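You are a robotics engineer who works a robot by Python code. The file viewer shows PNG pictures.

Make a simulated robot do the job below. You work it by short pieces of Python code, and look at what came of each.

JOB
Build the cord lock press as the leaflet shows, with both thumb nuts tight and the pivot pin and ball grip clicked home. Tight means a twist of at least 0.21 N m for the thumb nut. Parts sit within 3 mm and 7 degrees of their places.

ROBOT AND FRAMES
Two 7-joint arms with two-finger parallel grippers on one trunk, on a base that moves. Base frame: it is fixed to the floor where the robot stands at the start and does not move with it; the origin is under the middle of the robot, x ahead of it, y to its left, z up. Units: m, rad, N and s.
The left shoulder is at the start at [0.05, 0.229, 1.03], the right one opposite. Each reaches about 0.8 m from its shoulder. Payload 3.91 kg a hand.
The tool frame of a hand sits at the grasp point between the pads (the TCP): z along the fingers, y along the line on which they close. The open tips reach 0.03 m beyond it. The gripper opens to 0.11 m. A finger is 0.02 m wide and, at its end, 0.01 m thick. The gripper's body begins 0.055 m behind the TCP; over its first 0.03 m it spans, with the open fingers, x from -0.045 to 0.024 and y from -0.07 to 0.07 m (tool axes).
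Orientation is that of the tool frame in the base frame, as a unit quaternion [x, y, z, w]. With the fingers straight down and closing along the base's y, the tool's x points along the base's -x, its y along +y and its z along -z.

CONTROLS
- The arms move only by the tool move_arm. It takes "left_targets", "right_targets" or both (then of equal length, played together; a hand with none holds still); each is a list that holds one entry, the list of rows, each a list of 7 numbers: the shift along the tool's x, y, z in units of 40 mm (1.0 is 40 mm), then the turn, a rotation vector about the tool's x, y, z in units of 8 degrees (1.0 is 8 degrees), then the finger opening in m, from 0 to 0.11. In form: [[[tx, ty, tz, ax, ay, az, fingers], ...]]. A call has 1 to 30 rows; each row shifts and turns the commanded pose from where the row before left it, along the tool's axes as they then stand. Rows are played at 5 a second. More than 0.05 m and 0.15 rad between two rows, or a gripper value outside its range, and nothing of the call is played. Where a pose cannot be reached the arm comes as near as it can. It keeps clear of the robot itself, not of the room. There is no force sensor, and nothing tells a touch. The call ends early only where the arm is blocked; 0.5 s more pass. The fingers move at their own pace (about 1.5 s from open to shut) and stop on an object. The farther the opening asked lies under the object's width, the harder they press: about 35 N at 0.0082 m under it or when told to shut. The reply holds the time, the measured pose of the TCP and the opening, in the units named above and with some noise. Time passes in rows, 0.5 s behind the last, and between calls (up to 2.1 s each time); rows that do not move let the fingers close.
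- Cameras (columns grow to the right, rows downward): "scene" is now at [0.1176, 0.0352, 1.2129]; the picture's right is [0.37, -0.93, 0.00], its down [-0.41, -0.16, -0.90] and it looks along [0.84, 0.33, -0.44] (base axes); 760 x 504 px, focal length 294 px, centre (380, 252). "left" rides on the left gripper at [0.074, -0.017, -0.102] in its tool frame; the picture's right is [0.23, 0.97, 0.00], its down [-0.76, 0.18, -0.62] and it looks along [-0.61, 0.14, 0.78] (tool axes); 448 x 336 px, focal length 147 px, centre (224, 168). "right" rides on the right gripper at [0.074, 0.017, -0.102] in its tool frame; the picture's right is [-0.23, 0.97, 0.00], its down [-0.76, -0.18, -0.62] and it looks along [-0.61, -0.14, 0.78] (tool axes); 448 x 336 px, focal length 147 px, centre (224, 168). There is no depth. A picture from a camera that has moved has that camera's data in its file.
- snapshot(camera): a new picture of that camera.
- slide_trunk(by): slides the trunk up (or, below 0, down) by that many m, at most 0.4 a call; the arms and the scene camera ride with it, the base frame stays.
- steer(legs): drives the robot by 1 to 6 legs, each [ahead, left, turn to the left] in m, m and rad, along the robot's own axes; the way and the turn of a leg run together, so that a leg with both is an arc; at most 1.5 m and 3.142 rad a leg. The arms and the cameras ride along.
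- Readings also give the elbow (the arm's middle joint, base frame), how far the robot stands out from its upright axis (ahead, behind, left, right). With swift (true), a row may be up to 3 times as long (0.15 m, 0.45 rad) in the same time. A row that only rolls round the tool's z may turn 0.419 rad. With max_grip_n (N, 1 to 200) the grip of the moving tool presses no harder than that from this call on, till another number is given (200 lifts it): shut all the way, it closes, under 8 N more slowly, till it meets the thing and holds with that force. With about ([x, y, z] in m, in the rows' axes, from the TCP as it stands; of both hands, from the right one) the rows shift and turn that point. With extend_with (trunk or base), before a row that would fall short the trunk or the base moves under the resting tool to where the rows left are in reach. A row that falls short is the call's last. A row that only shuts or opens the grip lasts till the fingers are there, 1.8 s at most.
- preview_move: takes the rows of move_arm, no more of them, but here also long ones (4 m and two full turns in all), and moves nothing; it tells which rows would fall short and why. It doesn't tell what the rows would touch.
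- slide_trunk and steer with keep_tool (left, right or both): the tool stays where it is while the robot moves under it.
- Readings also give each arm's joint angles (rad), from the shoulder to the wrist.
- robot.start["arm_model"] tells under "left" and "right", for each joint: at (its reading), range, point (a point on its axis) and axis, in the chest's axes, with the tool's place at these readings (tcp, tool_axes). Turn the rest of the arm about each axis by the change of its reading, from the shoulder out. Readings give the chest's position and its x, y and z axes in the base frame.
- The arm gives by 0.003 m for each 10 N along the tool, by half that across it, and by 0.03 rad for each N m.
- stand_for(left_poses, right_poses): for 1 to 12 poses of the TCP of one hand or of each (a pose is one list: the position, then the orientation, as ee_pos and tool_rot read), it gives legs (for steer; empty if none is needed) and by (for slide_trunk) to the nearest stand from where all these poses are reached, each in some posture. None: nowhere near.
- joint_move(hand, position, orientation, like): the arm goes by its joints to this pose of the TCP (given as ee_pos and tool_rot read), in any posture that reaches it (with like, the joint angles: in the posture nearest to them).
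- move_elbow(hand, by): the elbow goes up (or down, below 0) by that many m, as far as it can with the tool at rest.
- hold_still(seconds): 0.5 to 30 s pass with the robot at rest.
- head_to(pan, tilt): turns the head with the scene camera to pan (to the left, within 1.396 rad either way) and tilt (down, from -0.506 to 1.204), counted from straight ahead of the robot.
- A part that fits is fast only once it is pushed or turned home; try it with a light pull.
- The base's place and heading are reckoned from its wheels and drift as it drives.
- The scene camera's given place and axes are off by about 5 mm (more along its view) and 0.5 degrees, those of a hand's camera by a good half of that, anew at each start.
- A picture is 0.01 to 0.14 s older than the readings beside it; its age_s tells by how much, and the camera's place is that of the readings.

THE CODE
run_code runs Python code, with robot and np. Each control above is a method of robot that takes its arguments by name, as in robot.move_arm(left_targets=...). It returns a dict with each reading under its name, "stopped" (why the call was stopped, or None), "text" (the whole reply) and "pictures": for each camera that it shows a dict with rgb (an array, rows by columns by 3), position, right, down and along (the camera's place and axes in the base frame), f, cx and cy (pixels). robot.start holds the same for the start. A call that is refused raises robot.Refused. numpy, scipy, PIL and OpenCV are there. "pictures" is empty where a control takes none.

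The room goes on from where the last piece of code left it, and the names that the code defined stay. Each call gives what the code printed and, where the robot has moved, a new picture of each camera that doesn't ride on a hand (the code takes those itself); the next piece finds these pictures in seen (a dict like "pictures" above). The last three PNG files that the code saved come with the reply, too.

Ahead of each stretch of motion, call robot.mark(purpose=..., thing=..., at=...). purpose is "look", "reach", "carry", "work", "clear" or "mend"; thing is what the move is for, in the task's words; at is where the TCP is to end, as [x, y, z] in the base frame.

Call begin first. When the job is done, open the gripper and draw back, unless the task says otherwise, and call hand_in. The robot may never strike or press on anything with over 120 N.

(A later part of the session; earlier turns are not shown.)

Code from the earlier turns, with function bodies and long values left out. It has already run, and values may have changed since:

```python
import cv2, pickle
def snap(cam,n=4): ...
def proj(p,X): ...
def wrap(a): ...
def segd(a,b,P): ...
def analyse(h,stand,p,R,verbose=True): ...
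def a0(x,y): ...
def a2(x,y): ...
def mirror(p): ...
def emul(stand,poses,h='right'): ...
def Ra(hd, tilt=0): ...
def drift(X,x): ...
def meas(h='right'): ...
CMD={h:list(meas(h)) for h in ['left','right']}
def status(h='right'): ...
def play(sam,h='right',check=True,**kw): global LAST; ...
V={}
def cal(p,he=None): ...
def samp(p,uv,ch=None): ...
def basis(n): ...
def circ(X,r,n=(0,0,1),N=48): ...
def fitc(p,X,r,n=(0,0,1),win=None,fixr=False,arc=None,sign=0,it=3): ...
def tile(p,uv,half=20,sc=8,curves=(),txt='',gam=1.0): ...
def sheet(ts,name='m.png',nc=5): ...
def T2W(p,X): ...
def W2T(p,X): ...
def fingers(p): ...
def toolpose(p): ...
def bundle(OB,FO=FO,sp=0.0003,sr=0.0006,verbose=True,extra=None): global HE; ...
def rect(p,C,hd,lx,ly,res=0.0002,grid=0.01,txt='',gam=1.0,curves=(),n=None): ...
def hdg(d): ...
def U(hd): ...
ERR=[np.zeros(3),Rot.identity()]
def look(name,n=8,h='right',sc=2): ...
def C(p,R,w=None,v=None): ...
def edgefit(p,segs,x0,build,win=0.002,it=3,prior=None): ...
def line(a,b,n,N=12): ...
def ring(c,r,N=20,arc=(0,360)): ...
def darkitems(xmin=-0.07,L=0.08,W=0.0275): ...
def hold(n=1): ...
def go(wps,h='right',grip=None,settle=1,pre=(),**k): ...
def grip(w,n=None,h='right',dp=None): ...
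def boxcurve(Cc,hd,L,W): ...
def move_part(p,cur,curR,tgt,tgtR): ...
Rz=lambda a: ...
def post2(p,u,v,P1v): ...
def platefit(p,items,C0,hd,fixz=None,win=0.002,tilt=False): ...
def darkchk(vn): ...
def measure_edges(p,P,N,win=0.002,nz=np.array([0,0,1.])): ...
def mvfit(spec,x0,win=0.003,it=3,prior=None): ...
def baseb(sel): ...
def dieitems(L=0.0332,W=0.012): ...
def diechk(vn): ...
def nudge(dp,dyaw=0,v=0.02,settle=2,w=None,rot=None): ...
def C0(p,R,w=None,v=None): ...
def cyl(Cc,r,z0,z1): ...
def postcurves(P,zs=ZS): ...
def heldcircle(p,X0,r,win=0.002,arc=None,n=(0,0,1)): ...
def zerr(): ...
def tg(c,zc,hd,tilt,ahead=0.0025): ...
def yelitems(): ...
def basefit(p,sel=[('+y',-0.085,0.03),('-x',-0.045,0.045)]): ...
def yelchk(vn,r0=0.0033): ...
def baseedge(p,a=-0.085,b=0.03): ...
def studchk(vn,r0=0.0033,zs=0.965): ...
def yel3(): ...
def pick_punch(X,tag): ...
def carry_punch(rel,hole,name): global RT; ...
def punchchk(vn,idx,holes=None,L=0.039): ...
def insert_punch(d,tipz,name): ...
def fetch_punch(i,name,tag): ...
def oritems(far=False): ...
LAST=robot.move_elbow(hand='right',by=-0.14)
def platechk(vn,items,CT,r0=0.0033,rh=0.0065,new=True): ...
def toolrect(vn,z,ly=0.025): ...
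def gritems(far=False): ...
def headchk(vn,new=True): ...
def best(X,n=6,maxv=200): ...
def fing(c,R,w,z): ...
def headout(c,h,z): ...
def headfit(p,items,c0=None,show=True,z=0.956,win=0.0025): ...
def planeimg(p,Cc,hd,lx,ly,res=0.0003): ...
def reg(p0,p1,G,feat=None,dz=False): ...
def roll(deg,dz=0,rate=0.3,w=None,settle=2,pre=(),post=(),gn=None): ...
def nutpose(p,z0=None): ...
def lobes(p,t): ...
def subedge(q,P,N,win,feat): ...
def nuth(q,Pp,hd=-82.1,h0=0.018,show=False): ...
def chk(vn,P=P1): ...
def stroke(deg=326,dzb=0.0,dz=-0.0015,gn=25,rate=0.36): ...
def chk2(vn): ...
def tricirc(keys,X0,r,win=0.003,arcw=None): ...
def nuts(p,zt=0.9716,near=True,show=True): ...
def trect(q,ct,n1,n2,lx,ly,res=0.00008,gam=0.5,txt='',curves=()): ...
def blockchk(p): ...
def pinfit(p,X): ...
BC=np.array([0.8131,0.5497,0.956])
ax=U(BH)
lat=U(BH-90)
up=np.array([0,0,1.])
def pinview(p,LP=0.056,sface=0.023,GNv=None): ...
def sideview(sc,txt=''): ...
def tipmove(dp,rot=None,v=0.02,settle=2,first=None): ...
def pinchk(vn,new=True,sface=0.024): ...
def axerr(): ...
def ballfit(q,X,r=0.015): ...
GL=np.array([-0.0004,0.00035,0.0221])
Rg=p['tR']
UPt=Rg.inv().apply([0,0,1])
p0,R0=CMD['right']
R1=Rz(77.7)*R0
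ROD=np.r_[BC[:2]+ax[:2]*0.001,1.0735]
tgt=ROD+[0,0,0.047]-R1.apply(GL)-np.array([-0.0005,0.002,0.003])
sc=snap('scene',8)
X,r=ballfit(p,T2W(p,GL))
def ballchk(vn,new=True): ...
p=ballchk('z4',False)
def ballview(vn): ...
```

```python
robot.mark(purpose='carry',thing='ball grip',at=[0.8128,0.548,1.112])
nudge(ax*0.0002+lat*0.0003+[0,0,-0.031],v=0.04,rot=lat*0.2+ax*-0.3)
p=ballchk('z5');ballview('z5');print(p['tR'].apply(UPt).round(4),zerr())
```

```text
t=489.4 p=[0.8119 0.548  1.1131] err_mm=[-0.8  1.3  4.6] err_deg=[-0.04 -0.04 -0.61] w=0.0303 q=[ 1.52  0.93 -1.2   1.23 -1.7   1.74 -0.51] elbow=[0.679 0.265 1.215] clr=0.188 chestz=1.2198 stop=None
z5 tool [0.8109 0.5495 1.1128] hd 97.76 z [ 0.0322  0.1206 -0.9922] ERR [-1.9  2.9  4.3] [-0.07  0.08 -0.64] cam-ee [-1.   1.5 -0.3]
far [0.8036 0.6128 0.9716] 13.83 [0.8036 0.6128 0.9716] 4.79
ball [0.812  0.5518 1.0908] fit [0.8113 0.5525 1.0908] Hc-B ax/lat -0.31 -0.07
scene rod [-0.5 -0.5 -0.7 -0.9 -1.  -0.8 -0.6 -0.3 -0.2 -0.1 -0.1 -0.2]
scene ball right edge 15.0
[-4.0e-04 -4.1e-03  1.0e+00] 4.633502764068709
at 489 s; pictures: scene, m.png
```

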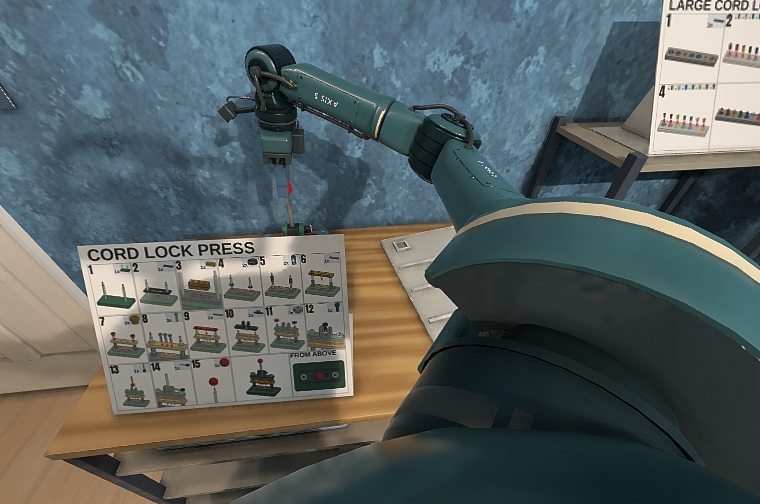

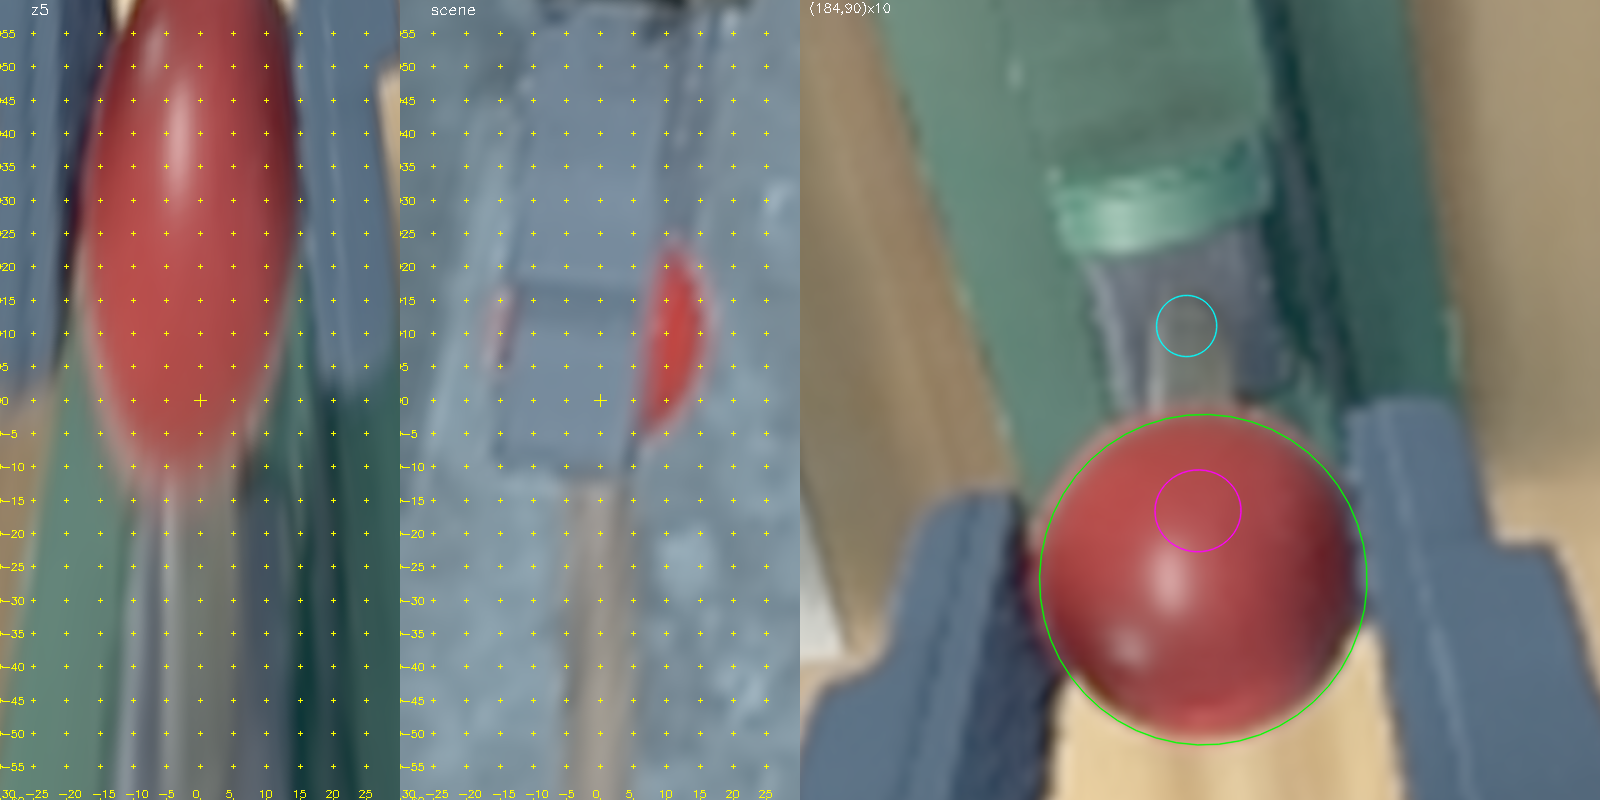

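```python
robot.mark(purpose='work',thing='ball grip',at=[0.812,0.549,1.095])
def bz(vn):
    p=look(vn,sc=0);B=T2W(p,GL);Xb,r=ballfit(p,B);print('zerr',round(zerr(),1),'ball z ee',round(meas('right')[0][2]-0.022,4),'cam',B[2].round(4),'fit in tool',(W2T(p,Xb)*1e3).round(2),round(r*1e3,2));V[vn+'_s']=snap('scene',8);return p
nudge([0,0,-0.012],v=0.012,settle=1);p=bz('z6')
if zerr()<6.5:
    nudge([0,0,-0.008],v=0.012,settle=1);p=bz('z7');ballview('z7')
else: ballview('z6')
```

```text
t=490.7 p=[0.8126 0.5486 1.101 ] err_mm=[-0.1  1.9  4.5] err_deg=[-0.04 -0.04 -0.61] w=0.0303 q=[ 1.5   0.94 -1.21  1.24 -1.7   1.72 -0.51] elbow=[0.68  0.264 1.212] clr=0.183 chestz=1.2197 stop=None
z6 tool [0.8125 0.5483 1.1022] hd 97.77 z [ 0.0323  0.1217 -0.992 ] ERR [-0.2  1.7  5.7] [-0.01  0.08 -0.63] cam-ee [-0.1 -0.3  1.2]
zerr 4.5 ball z ee 1.079 cam 1.0803 fit in tool [ 0.27 -0.25 22.41] 15.06
t=492.0 p=[0.8113 0.5493 1.0986] err_mm=[-1.4  2.6 10.1] err_deg=[ 0.12 -0.03 -0.61] w=0.0303 q=[ 1.49  0.94 -1.21  1.24 -1.7   1.71 -0.51] elbow=[0.677 0.26  1.21 ] clr=0.182 chestz=1.2207 stop=None
z7 tool [0.812  0.5488 1.1   ] hd 97.87 z [ 0.0343  0.1247 -0.9916] ERR [-0.7  2.1 11.5] [ 0.16 -0.05 -0.55] cam-ee [ 0.7 -0.5  1.4]
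zerr 10.1 ball z ee 1.0766 cam 1.0781 fit in tool [ 0.26 -0.24 22.41] 15.06
at 492 s; pictures: scene, m.png
```

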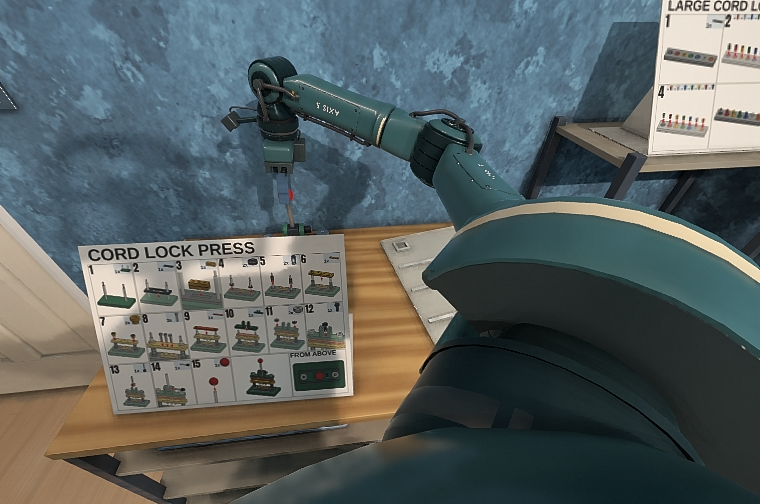

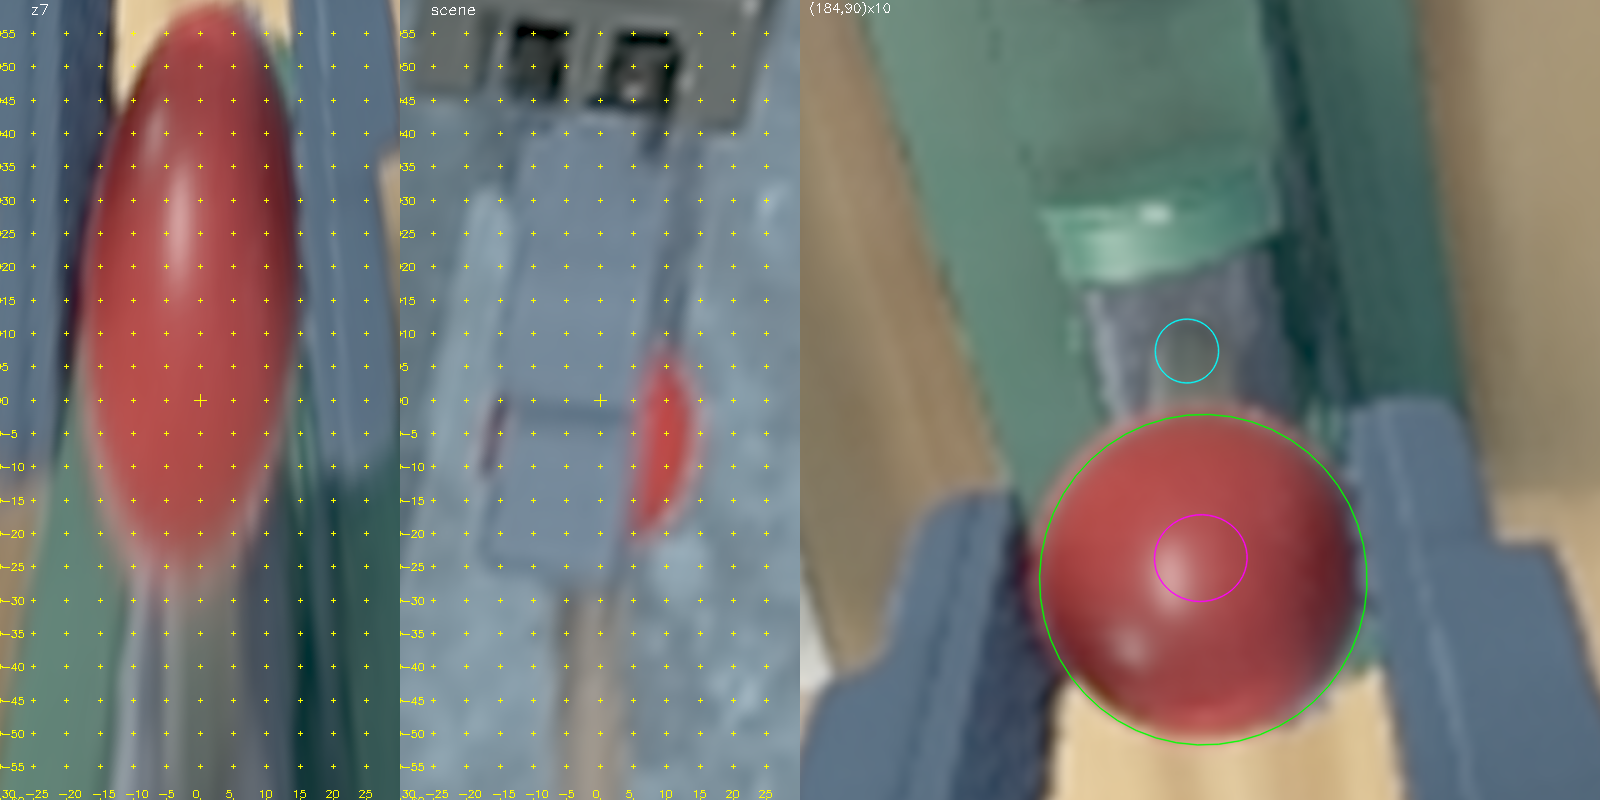

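```python
nudge([0,0,-0.004],v=0.01,settle=2);p=bz('z8');ballview('z8')
```

```text
t=492.8 p=[0.8111 0.5495 1.0985] err_mm=[-1.6  2.8 14. ] err_deg=[ 0.37 -0.27 -0.46] w=0.0303 q=[ 1.48  0.94 -1.2   1.24 -1.7   1.7  -0.51] elbow=[0.679 0.263 1.209] clr=0.181 chestz=1.2206 stop=None
z8 tool [0.8104 0.5495 1.0983] hd 97.76 z [ 0.0368  0.1298 -0.9909] ERR [-2.3  2.8 13.8] [ 0.46 -0.17 -0.68] cam-ee [-0.7 -0.  -0.2]
zerr 14.0 ball z ee 1.0765 cam 1.0764 fit in tool [ 0.22 -0.25 22.38] 15.07
at 493 s; pictures: scene, m.png
```

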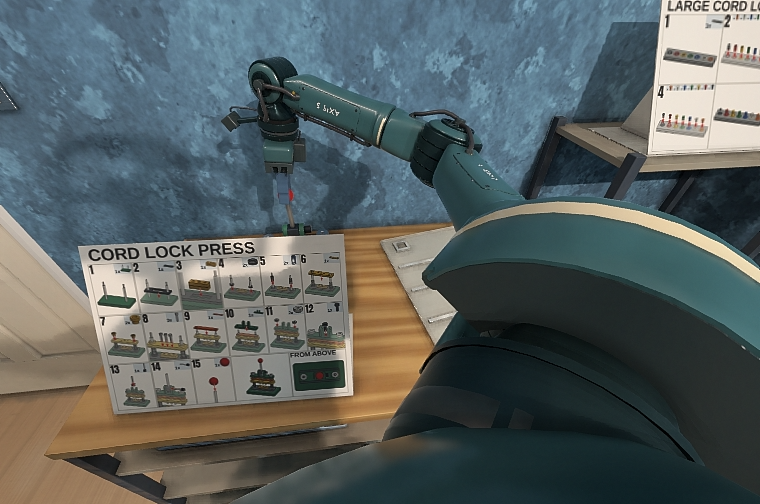

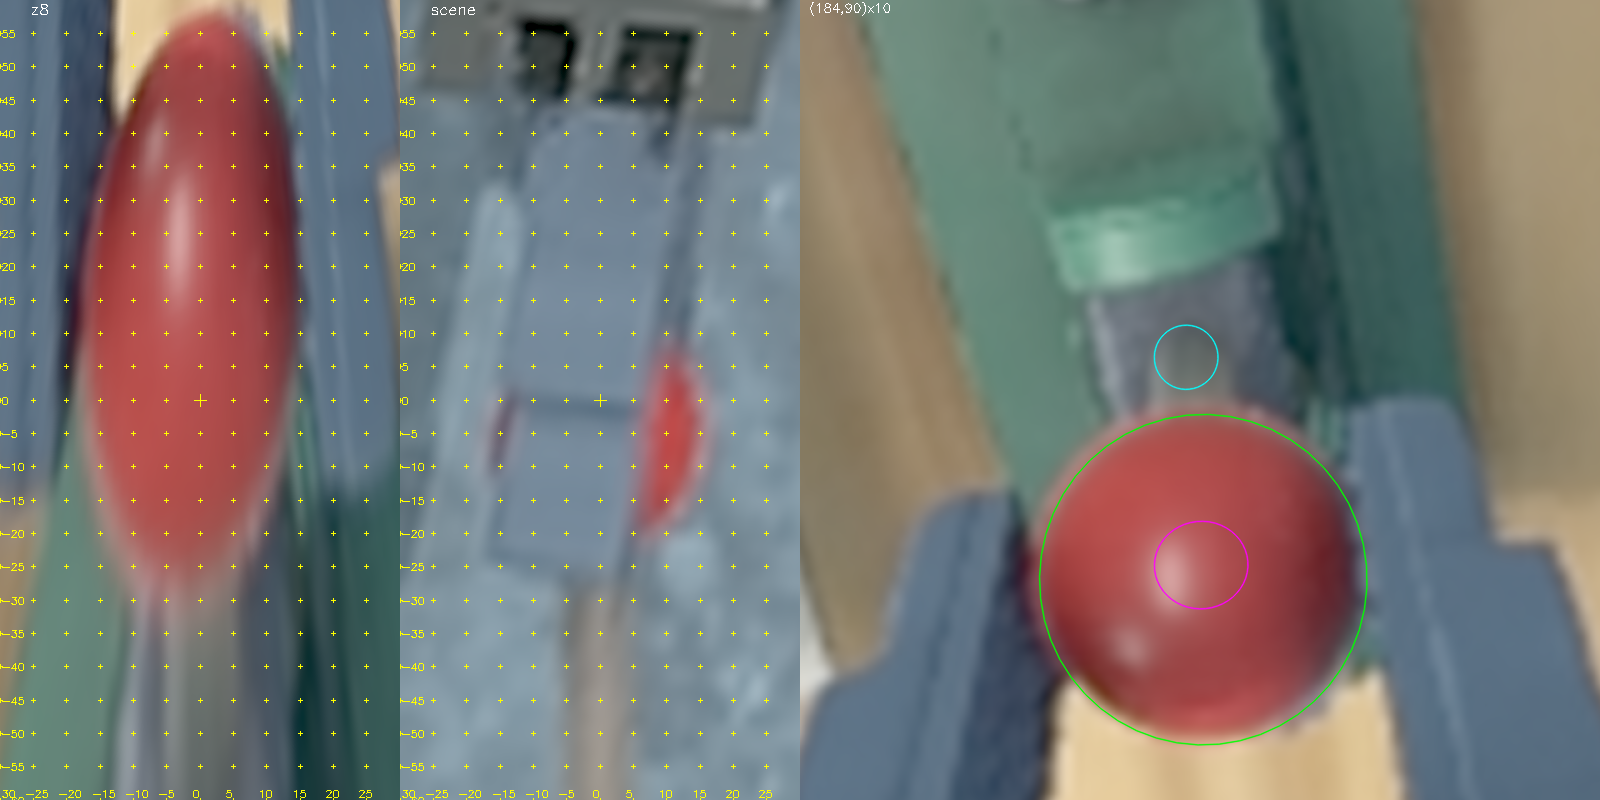

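```python
nudge([0,0,-0.004],v=0.01,settle=2);p=bz('z9');ballview('z9')
```

```text
t=493.7 p=[0.8109 0.5498 1.0984] err_mm=[-1.8  3.1 17.9] err_deg=[ 0.71 -0.4  -0.62] w=0.0303 q=[ 1.48  0.95 -1.2   1.24 -1.7   1.7  -0.51] elbow=[0.679 0.26  1.209] clr=0.181 chestz=1.2189 stop=None
z9 tool [0.8111 0.5493 1.0986] hd 97.88 z [ 0.0402  0.1341 -0.9902] ERR [-1.6  2.7 18.2] [ 0.71 -0.38 -0.59] cam-ee [ 0.2 -0.5  0.2]
zerr 17.9 ball z ee 1.0764 cam 1.0767 fit in tool [ 0.21 -0.25 22.37] 15.07
at 494 s; pictures: scene, m.png
```

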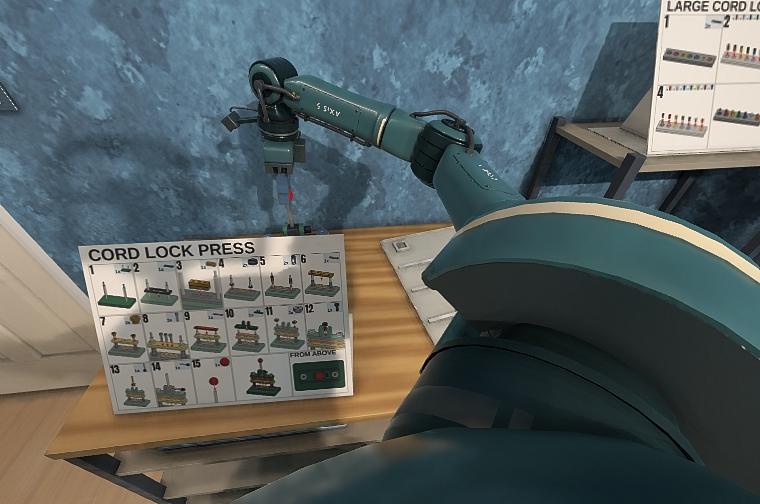

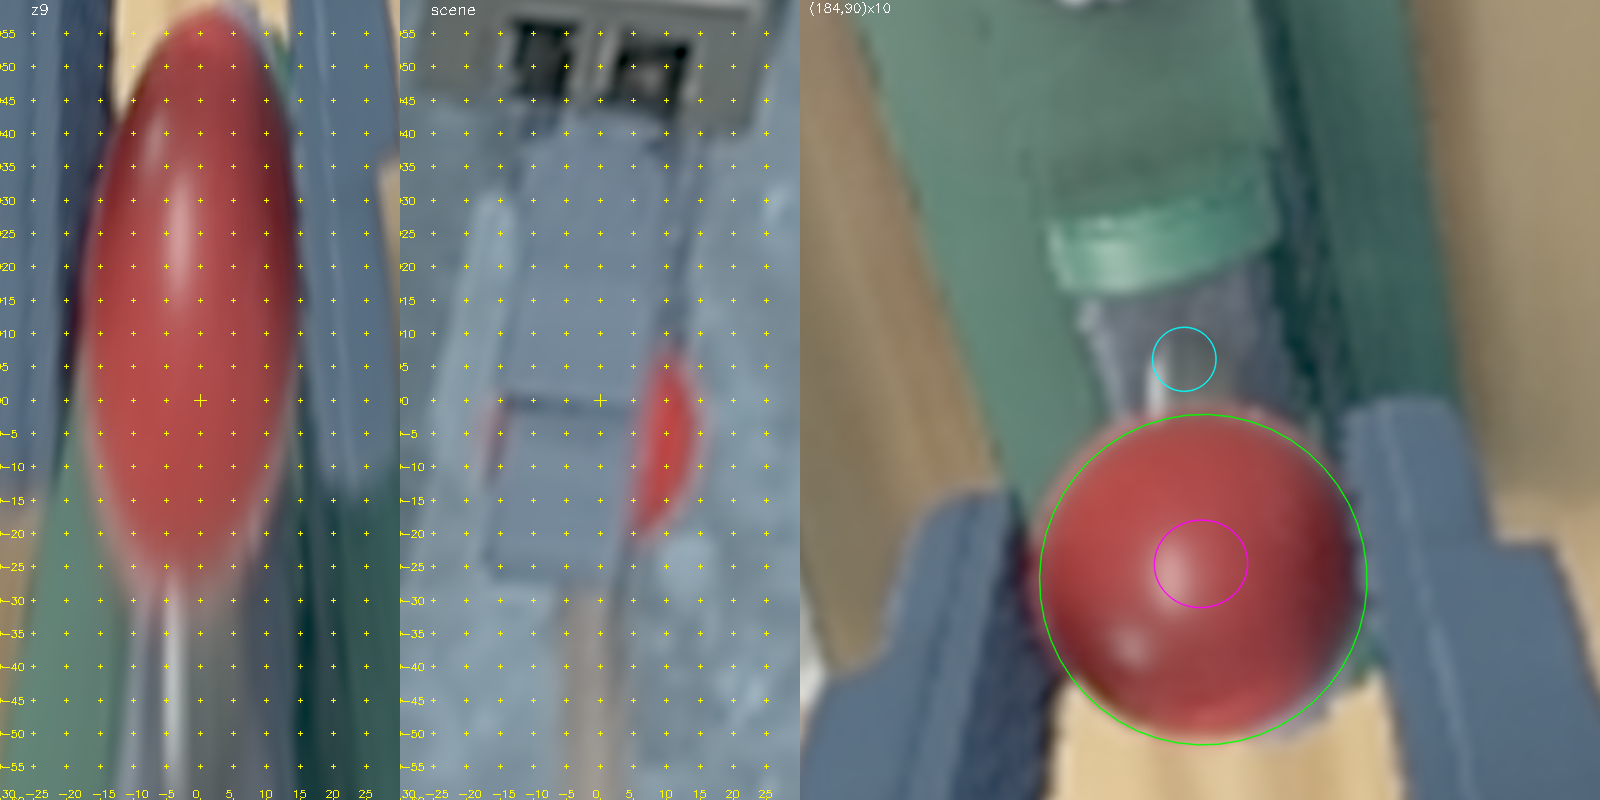

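```python
nudge([0,0,0.0178],v=0.02,settle=2);p=bz('z10')
def scz(vn):
    sc=V[vn+'_s'];return rect(sc,np.r_[0.8125,0.5505,1.06],0,0.03,0.06,0.00015,grid=0.005,gam=0.6,n=(-ax,up),txt=vn)
cv2.imwrite('m.png',np.hstack([scz(k) for k in ('z6','z7','z9','z10')])[...,::-1])
```

```text
t=495.2 p=[0.8138 0.549  1.1001] err_mm=[1.1 2.3 1.8] err_deg=[-0.06  0.12 -0.6 ] w=0.0303 q=[ 1.49  0.94 -1.2   1.23 -1.7   1.72 -0.52] elbow=[0.68  0.267 1.21 ] clr=0.181 chestz=1.2181 stop=None
z10 tool [0.8132 0.5494 1.1   ] hd 97.76 z [ 0.0288  0.1195 -0.9924] ERR [0.5 2.7 1.7] [-0.14  0.27 -0.62] cam-ee [-0.6  0.4 -0.1]
zerr 1.8 ball z ee 1.0781 cam 1.078 fit in tool [ 0.28 -0.24 22.41] 15.05
at 495 s; pictures: scene, m.png
```

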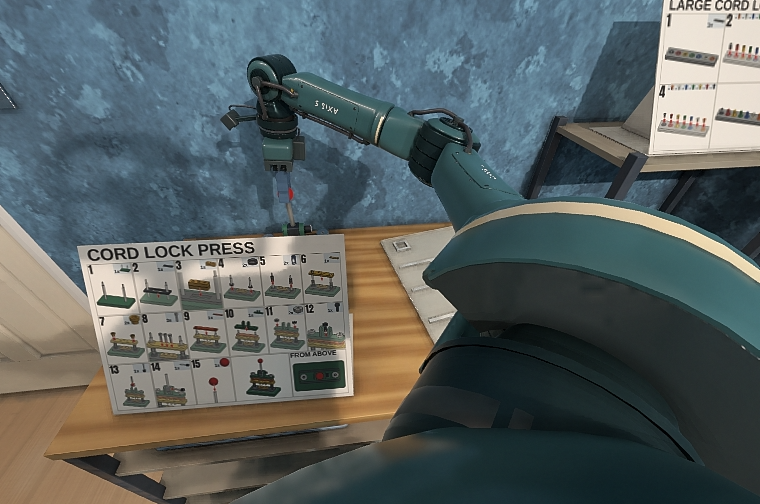

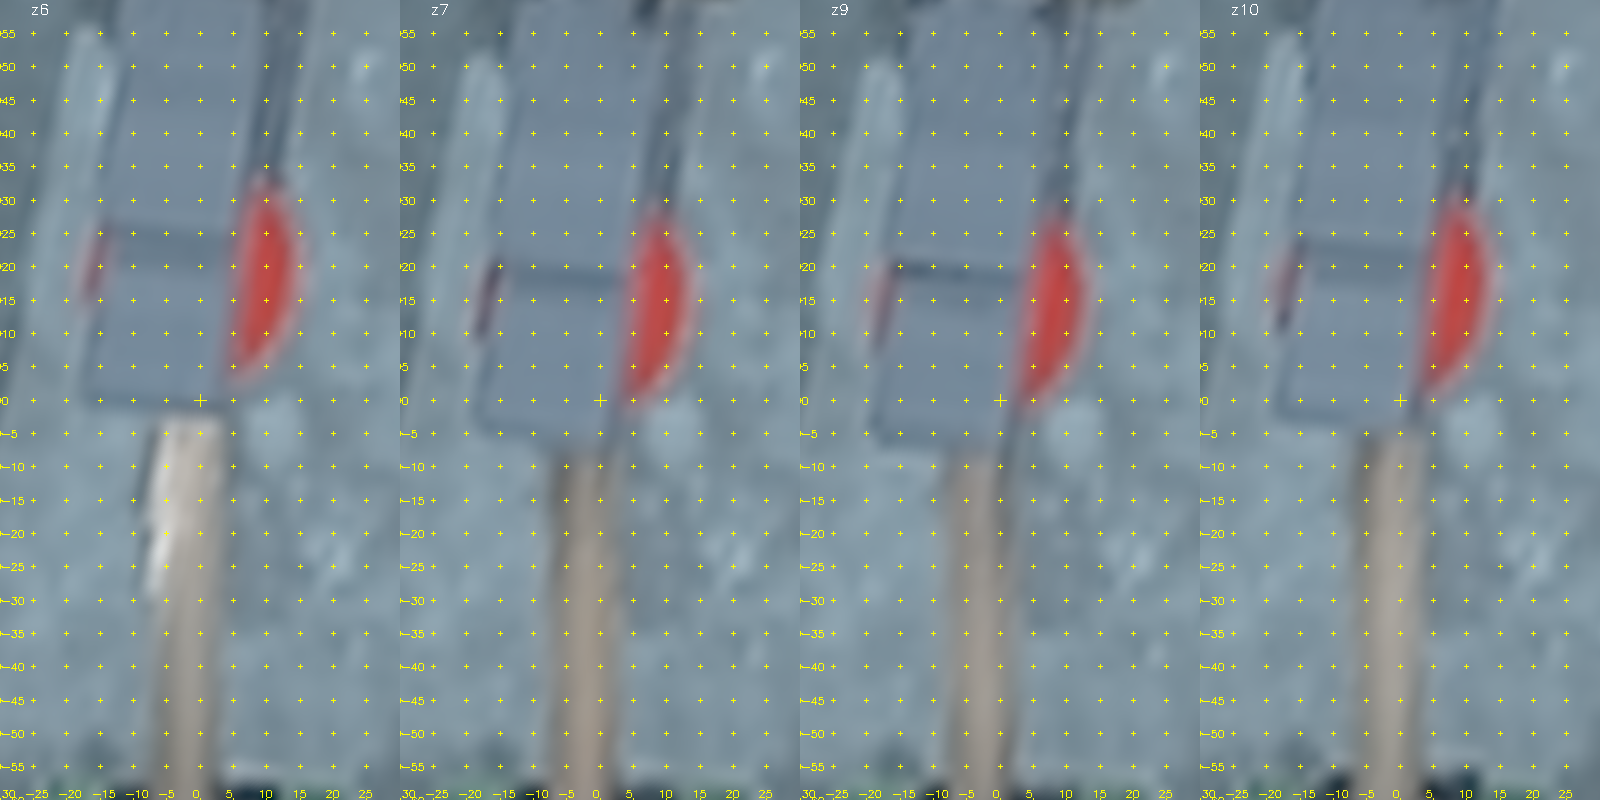

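```python
nudge([0,0,0.003],v=0.012,settle=2);p=bz('z11')
def scz(vn):
    sc=V[vn+'_s'];return rect(sc,np.r_[0.8125,0.5505,1.04],0,0.03,0.07,0.00015,grid=0.005,gam=0.6,n=(-ax,up),txt=vn)
cv2.imwrite('m.png',np.hstack([scz(k) for k in ('z7','z9','z10','z11')])[...,::-1])
```

```text
t=496.8 p=[0.8151 0.5499 1.1015] err_mm=[2.4 3.2 0.2] err_deg=[-0.05 -0.05 -0.54] w=0.0303 q=[ 1.5   0.94 -1.2   1.23 -1.7   1.72 -0.51] elbow=[0.681 0.264 1.212] clr=0.183 chestz=1.2182 stop=None
z11 tool [0.8131 0.5497 1.1034] hd 97.83 z [ 0.0332  0.1212 -0.9921] ERR [0.4 3.  2.2] [-0.04  0.02 -0.59] cam-ee [-2.  -0.2  1.9]
zerr 0.2 ball z ee 1.0795 cam 1.0815 fit in tool [ 0.22 -0.23 22.38] 15.1
at 497 s; pictures: scene, m.png
```

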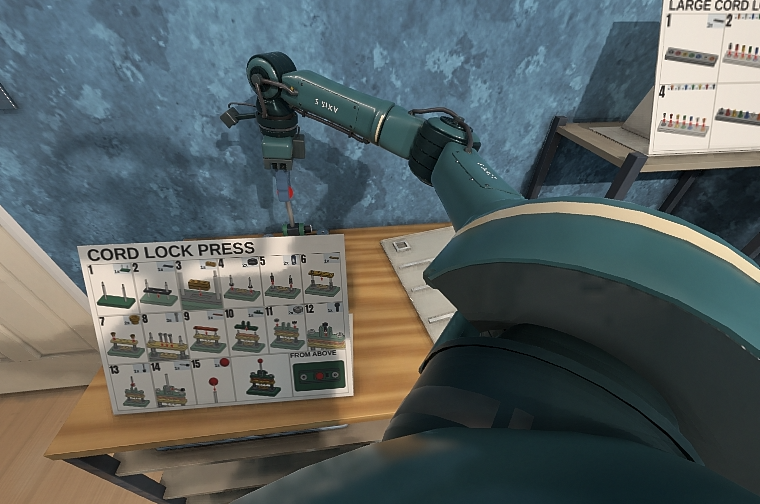

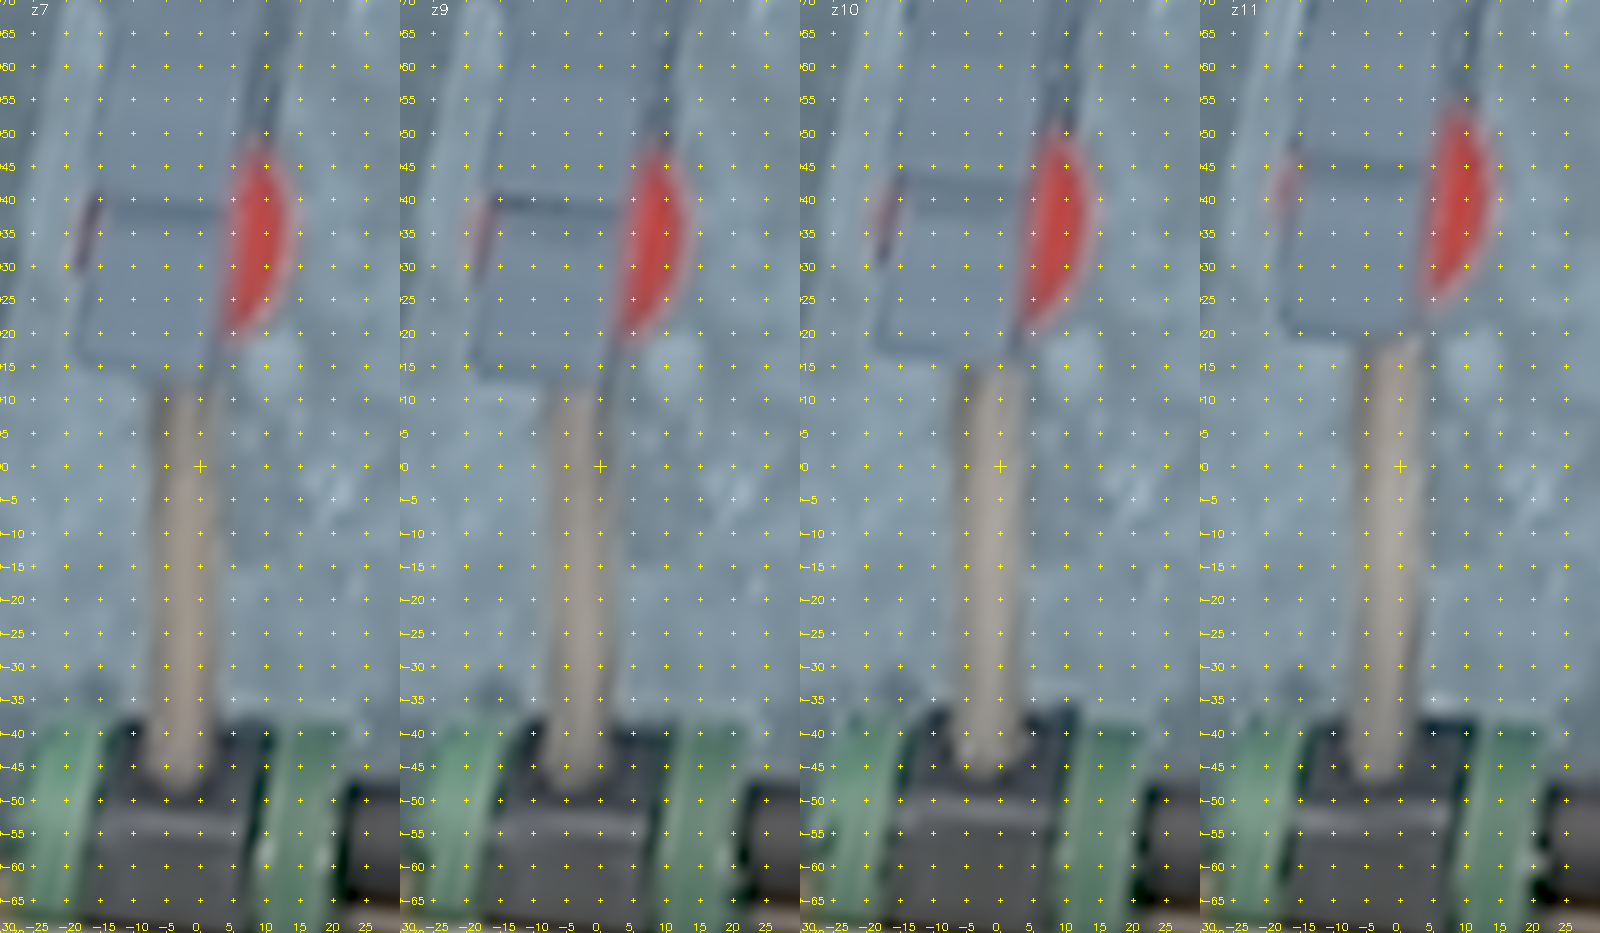

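```python
def ballh(sc):
    O=np.r_[0.8125,0.5505,1.04];xs=np.arange(-0.03,0.03,0.0004);zs=np.arange(-0.066,0.07,0.0004);Xg,Zg=np.meshgrid(xs,zs)
    I=samp(sc,proj(sc,O-ax*Xg[...,None]+up*Zg[...,None]))
    r=np.clip((I[...,0]-I[...,1]-25)/60,0,1)*(Zg>0.005)*(Xg>-0.005);zb=(r*Zg).sum()/r.sum()
    L=I.sum(2);m=(np.abs(xs+0.004)<0.009)&(np.abs(xs+0.003)>-1);sel=(zs>-0.058)&(zs<-0.047)
    m2=((xs>-0.013)&(xs<-0.008))|((xs>0.002)&(xs<0.006));pr=L[sel][:,m2].mean(1);w=np.maximum(pr-np.percentile(pr,55),0);zk=(w*zs[sel]).sum()/w.sum()
    sel=(zs>-0.053)&(zs<-0.043);pr=L[sel][:,(xs>0.024)].mean(1);lo,hi=pr[:4].mean(),pr[-4:].mean();zp=-0.043-np.clip((pr-lo)/(hi-lo),0,1).mean()*0.01
    return np.round([zb*1e3,zk*1e3,zp*1e3,(zb-zk)*1e3,(zb-zp)*1e3],1)
for k in ('z6','z7','z8','z9','z10','z11'): print(k,ballh(V[k+'_s']),np.round((V[k]['ee'][0][2]-V[k]['cp'][2])*1e3,1),np.round(V[k]['cp'][2],4))
robot.mark(purpose='mend',thing='ball grip',at=[0.812,0.549,1.098])
import io,contextlib
rec=[]
for i in range(6):
    with contextlib.redirect_stdout(io.StringIO()):
        nudge([0,0,-0.002],v=0.01,settle=0);p=bz('zz%d'%i)
    h=ballh(V['zz%d_s'%i]);print(i,'cmd',CMD['right'][0][2].round(4),'zerr',round(zerr(),1),round(ERR[0][2]*1e3,1),h);rec.append(h)
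```

```text
z6 [ 37.9 -53.3 -46.3  91.2  84.1] 4.5 1.0965
z7 [ 33.7 -54.  -46.3  87.7  80. ] 10.1 1.0885
z8 [ 33.4 -54.  -46.4  87.5  79.9] 14.0 1.0845
z9 [ 33.4 -54.2 -46.5  87.6  79.9] 17.9 1.0805
z10 [ 35.7 -51.8 -46.2  87.6  81.9] 1.8 1.0983
z11 [ 39.1 -52.9 -46.2  91.9  85.2] 0.2 1.1013
0 cmd 1.0993 zerr 1.2 2.4 [ 37.7 -52.7 -46.4  90.3  84. ]
1 cmd 1.0973 zerr 2.0 2.9 [ 35.8 -52.6 -46.1  88.4  81.9]
2 cmd 1.0953 zerr 2.4 4.8 [ 34.6 -52.7 -46.2  87.3  80.7]
3 cmd 1.0933 zerr 4.4 5.2 [ 34.3 -52.8 -46.2  87.1  80.5]
4 cmd 1.0913 zerr 6.3 7.7 [ 34.2 -53.  -46.2  87.1  80.4]
5 cmd 1.0893 zerr 8.2 9.5 [ 34.  -53.2 -46.2  87.2  80.2]
at 500 s; pictures: scene
```

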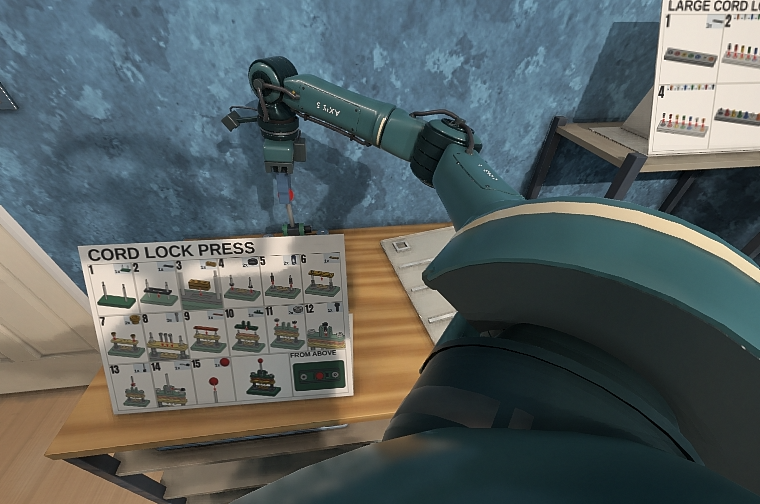

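```python
robot.mark(purpose='work',thing='ball grip',at=[0.812,0.549,1.095])
for i,dz in enumerate((0.009,0.003,0.003)):
    with contextlib.redirect_stdout(io.StringIO()):
        ok=nudge([0,0,-dz],v=0.015,settle=1);p=bz('zy%d'%i)
    h=ballh(V['zy%d_s'%i]);Xb,r=ballfit(p,T2W(p,GL));t=W2T(p,Xb)*1e3
    print(i,ok,'cmd',CMD['right'][0][2].round(4),'zerr',round(zerr(),1),round(ERR[0][2]*1e3,1),h,t.round(2),LAST['stopped']);status()
    if not ok or h[3]<86 or t[0]<-0.5: break
cv2.imwrite('m.png',np.hstack([scz(k) for k in ('zz5','zy%d'%i)])[...,::-1])
```

```text
0 True cmd 1.0803 zerr 16.8 18.3 [ 34.  -53.6 -46.2  87.6  80.2] [ 0.2  -0.23 22.37] None
t=500.6 p=[0.8124 0.5487 1.0971] err_mm=[-0.3  2.  16.8] err_deg=[ 0.88 -0.39 -0.53] w=0.0303 q=[ 1.48  0.94 -1.2   1.24 -1.71  1.69 -0.52] elbow=[0.68  0.265 1.207] clr=0.179 chestz=1.2194 stop=None
1 True cmd 1.0773 zerr 21.2 21.0 [ 33.6 -53.9 -46.4  87.5  80. ] [ 0.14 -0.21 22.34] None
t=501.2 p=[0.811  0.5498 1.0985] err_mm=[-1.7  3.1 21.2] err_deg=[ 1.16 -0.94 -0.56] w=0.0303 q=[ 1.48  0.95 -1.2   1.24 -1.71  1.69 -0.51] elbow=[0.68  0.263 1.206] clr=0.179 chestz=1.2193 stop=None
2 True cmd 1.0743 zerr 24.1 23.2 [ 33.7 -53.9 -46.2  87.6  79.9] [ 0.05 -0.18 22.29] None
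t=501.7 p=[0.8106 0.5498 1.0984] err_mm=[-2.1  3.1 24.1] err_deg=[ 1.24 -1.01 -0.56] w=0.0303 q=[ 1.48  0.95 -1.2   1.25 -1.71  1.68 -0.51] elbow=[0.68  0.258 1.208] clr=0.181 chestz=1.2193 stop=None
at 502 s; pictures: scene, m.png
```

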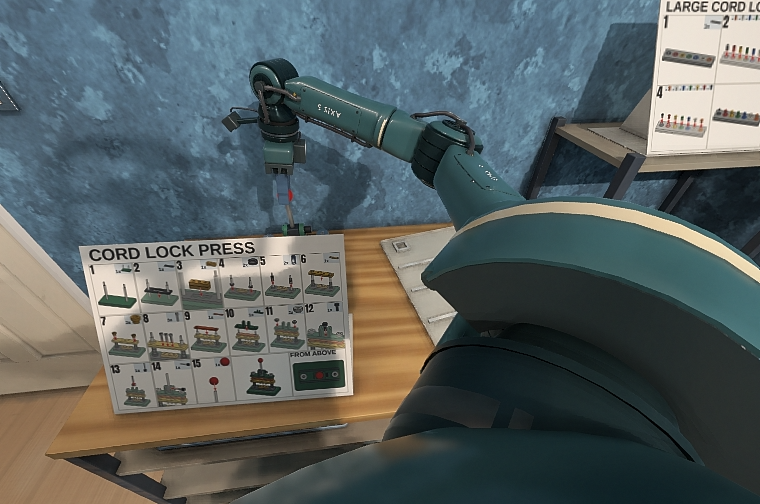

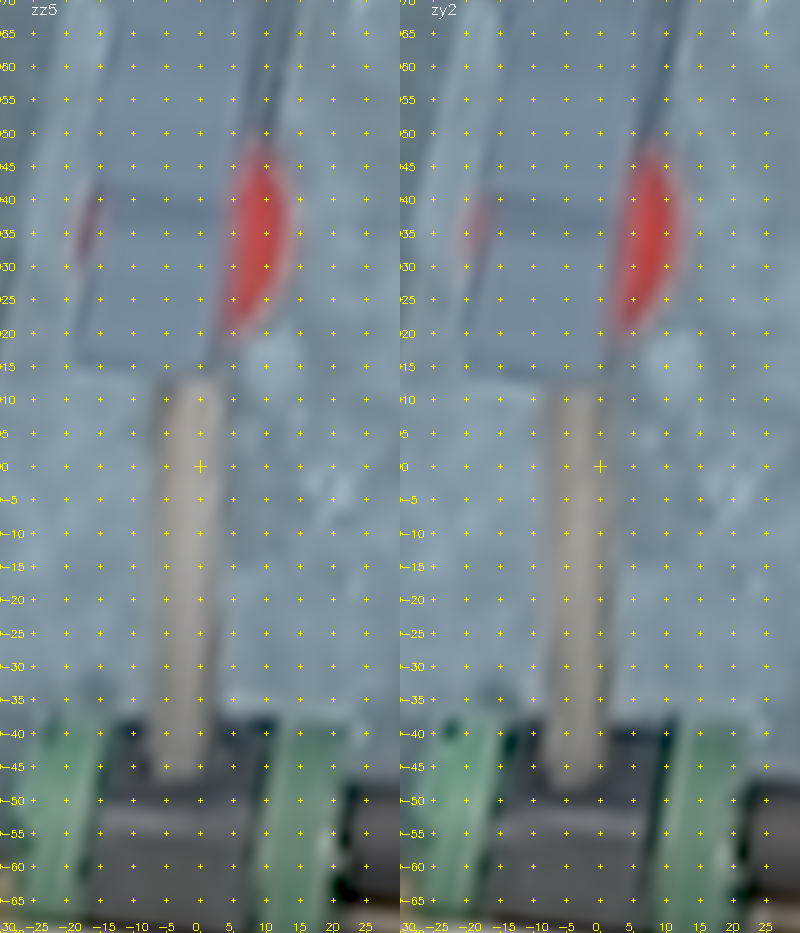

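```python
for i,zc in enumerate((1.0975,1.0987,1.0996)):
    with contextlib.redirect_stdout(io.StringIO()):
        dz=zc-CMD['right'][0][2]
        if dz>0.01: ok=go([(CMD['right'][0]+[0,0,dz-0.004],None,None,0.03),(CMD['right'][0]+[0,0,dz],None,None,0.007)],settle=1)
        else: ok=nudge([0,0,dz],v=0.006,settle=1)
        p=bz('zx%d'%i)
    h=ballh(V['zx%d_s'%i]);print(i,ok,'cmd',CMD['right'][0][2].round(4),'zerr',round(zerr(),1),round(ERR[0][2]*1e3,1),h,LAST['chest position'][2])
    if h[3]>88.4: break
cv2.imwrite('m.png',np.hstack([scz(k) for k in ['zz3']+['zx%d'%j for j in range(i+1)]])[...,::-1])
```

```text
0 True cmd 1.0975 zerr 0.8 0.6 [ 35.4 -52.8 -46.3  88.2  81.7] 1.219
1 True cmd 1.0987 zerr 1.1 1.2 [ 35.8 -52.3 -46.5  88.   82.2] 1.219
2 True cmd 1.0996 zerr 0.4 0.4 [ 35.9 -52.1 -46.3  88.   82.2] 1.219
at 505 s; pictures: scene, m.png
```

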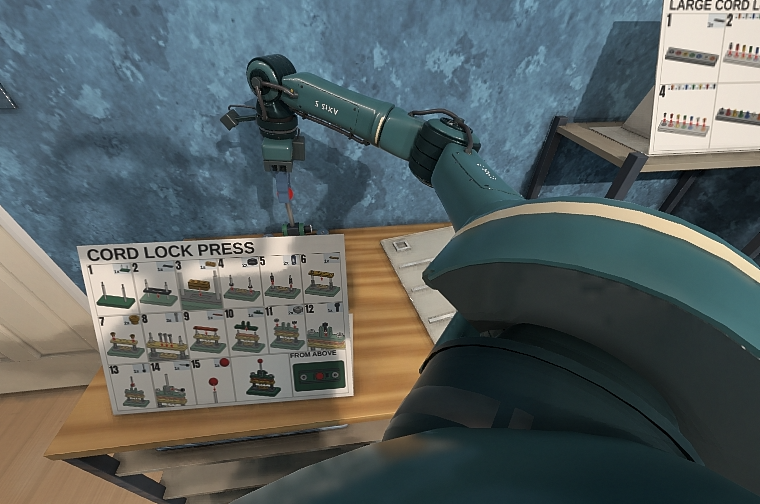

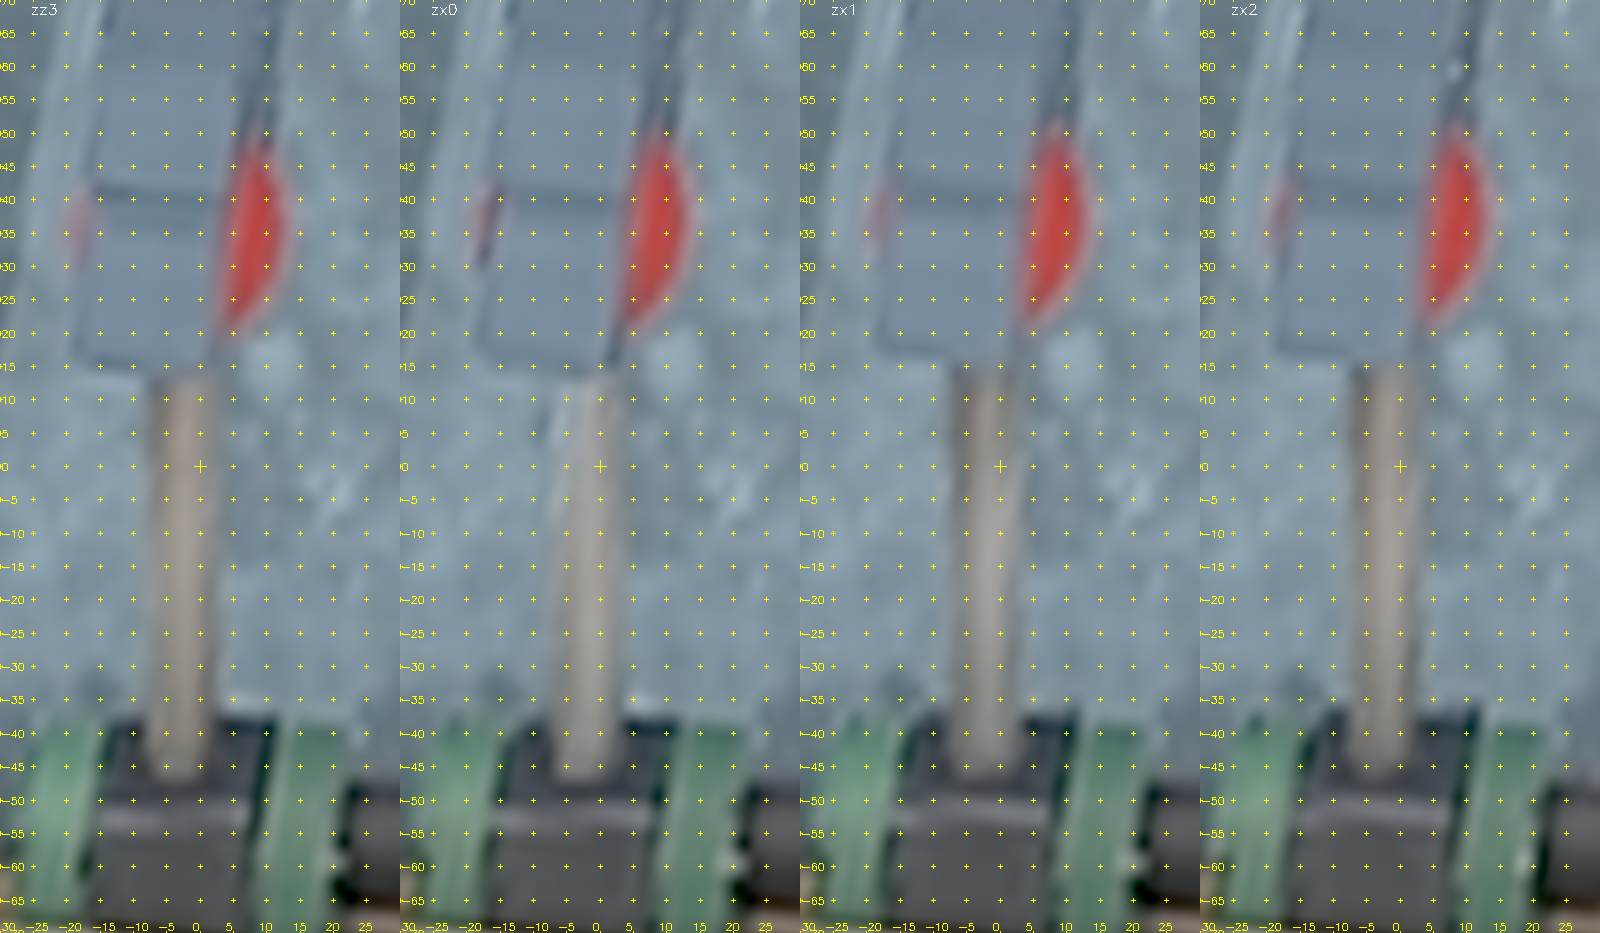

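```python
p0,R0=CMD['right'];a=np.r_[p0[:2],1.0895];b=np.r_[p0[:2],1.0950]
go([(a,R0,None,0.018)],settle=1)
V['zw_s']=snap('scene',8);print(ballh(V['zw_s']))
robot.mark(purpose='clear',thing='ball grip',at=[0.835,0.47,1.16])
ok=play([((a+b)/2,R0,0.0),(b,R0,0.0),(b,R0,0.0),(b,R0,0.052)],check=False)
p=look('zv',sc=0);V['zv_s']=snap('scene',8);print(ballh(V['zv_s']))
cv2.imwrite('m.png',np.hstack([scz(k) for k in ['zw','zv']]+[cv2.resize(tile(p,[224,130],46,10,[],'',0.6),(934,934))[:scz('zw').shape[0]]])[...,::-1])
```

```text
t=505.5 p=[0.8121 0.5494 1.0968] err_mm=[-0.6  2.7  7.3] err_deg=[ 0.31 -0.35 -0.54] w=0.0303 q=[ 1.48  0.94 -1.2   1.24 -1.71  1.7  -0.51] elbow=[0.683 0.261 1.208] clr=0.181 chestz=1.2204 stop=None
[ 34.3 -53.8 -46.3  88.2  80.6]
t=506.8 p=[0.813  0.5507 1.0965] err_mm=[0.3 4.  1.5] err_deg=[-0.06  0.12 -0.6 ] w=0.0522 q=[ 1.48  0.94 -1.2   1.23 -1.71  1.71 -0.51] elbow=[0.68  0.266 1.21 ] clr=0.180 chestz=1.2199 stop=None
zv tool [0.8133 0.5507 1.0969] hd 97.80 z [ 0.031   0.1207 -0.9922] ERR [0.6 4.1 1.9] [-0.07  0.15 -0.59] cam-ee [0.3 0.  0.4]
[ 34.1 -53.8 -46.5  87.9  80.6]
at 507 s; pictures: scene, m.png
```

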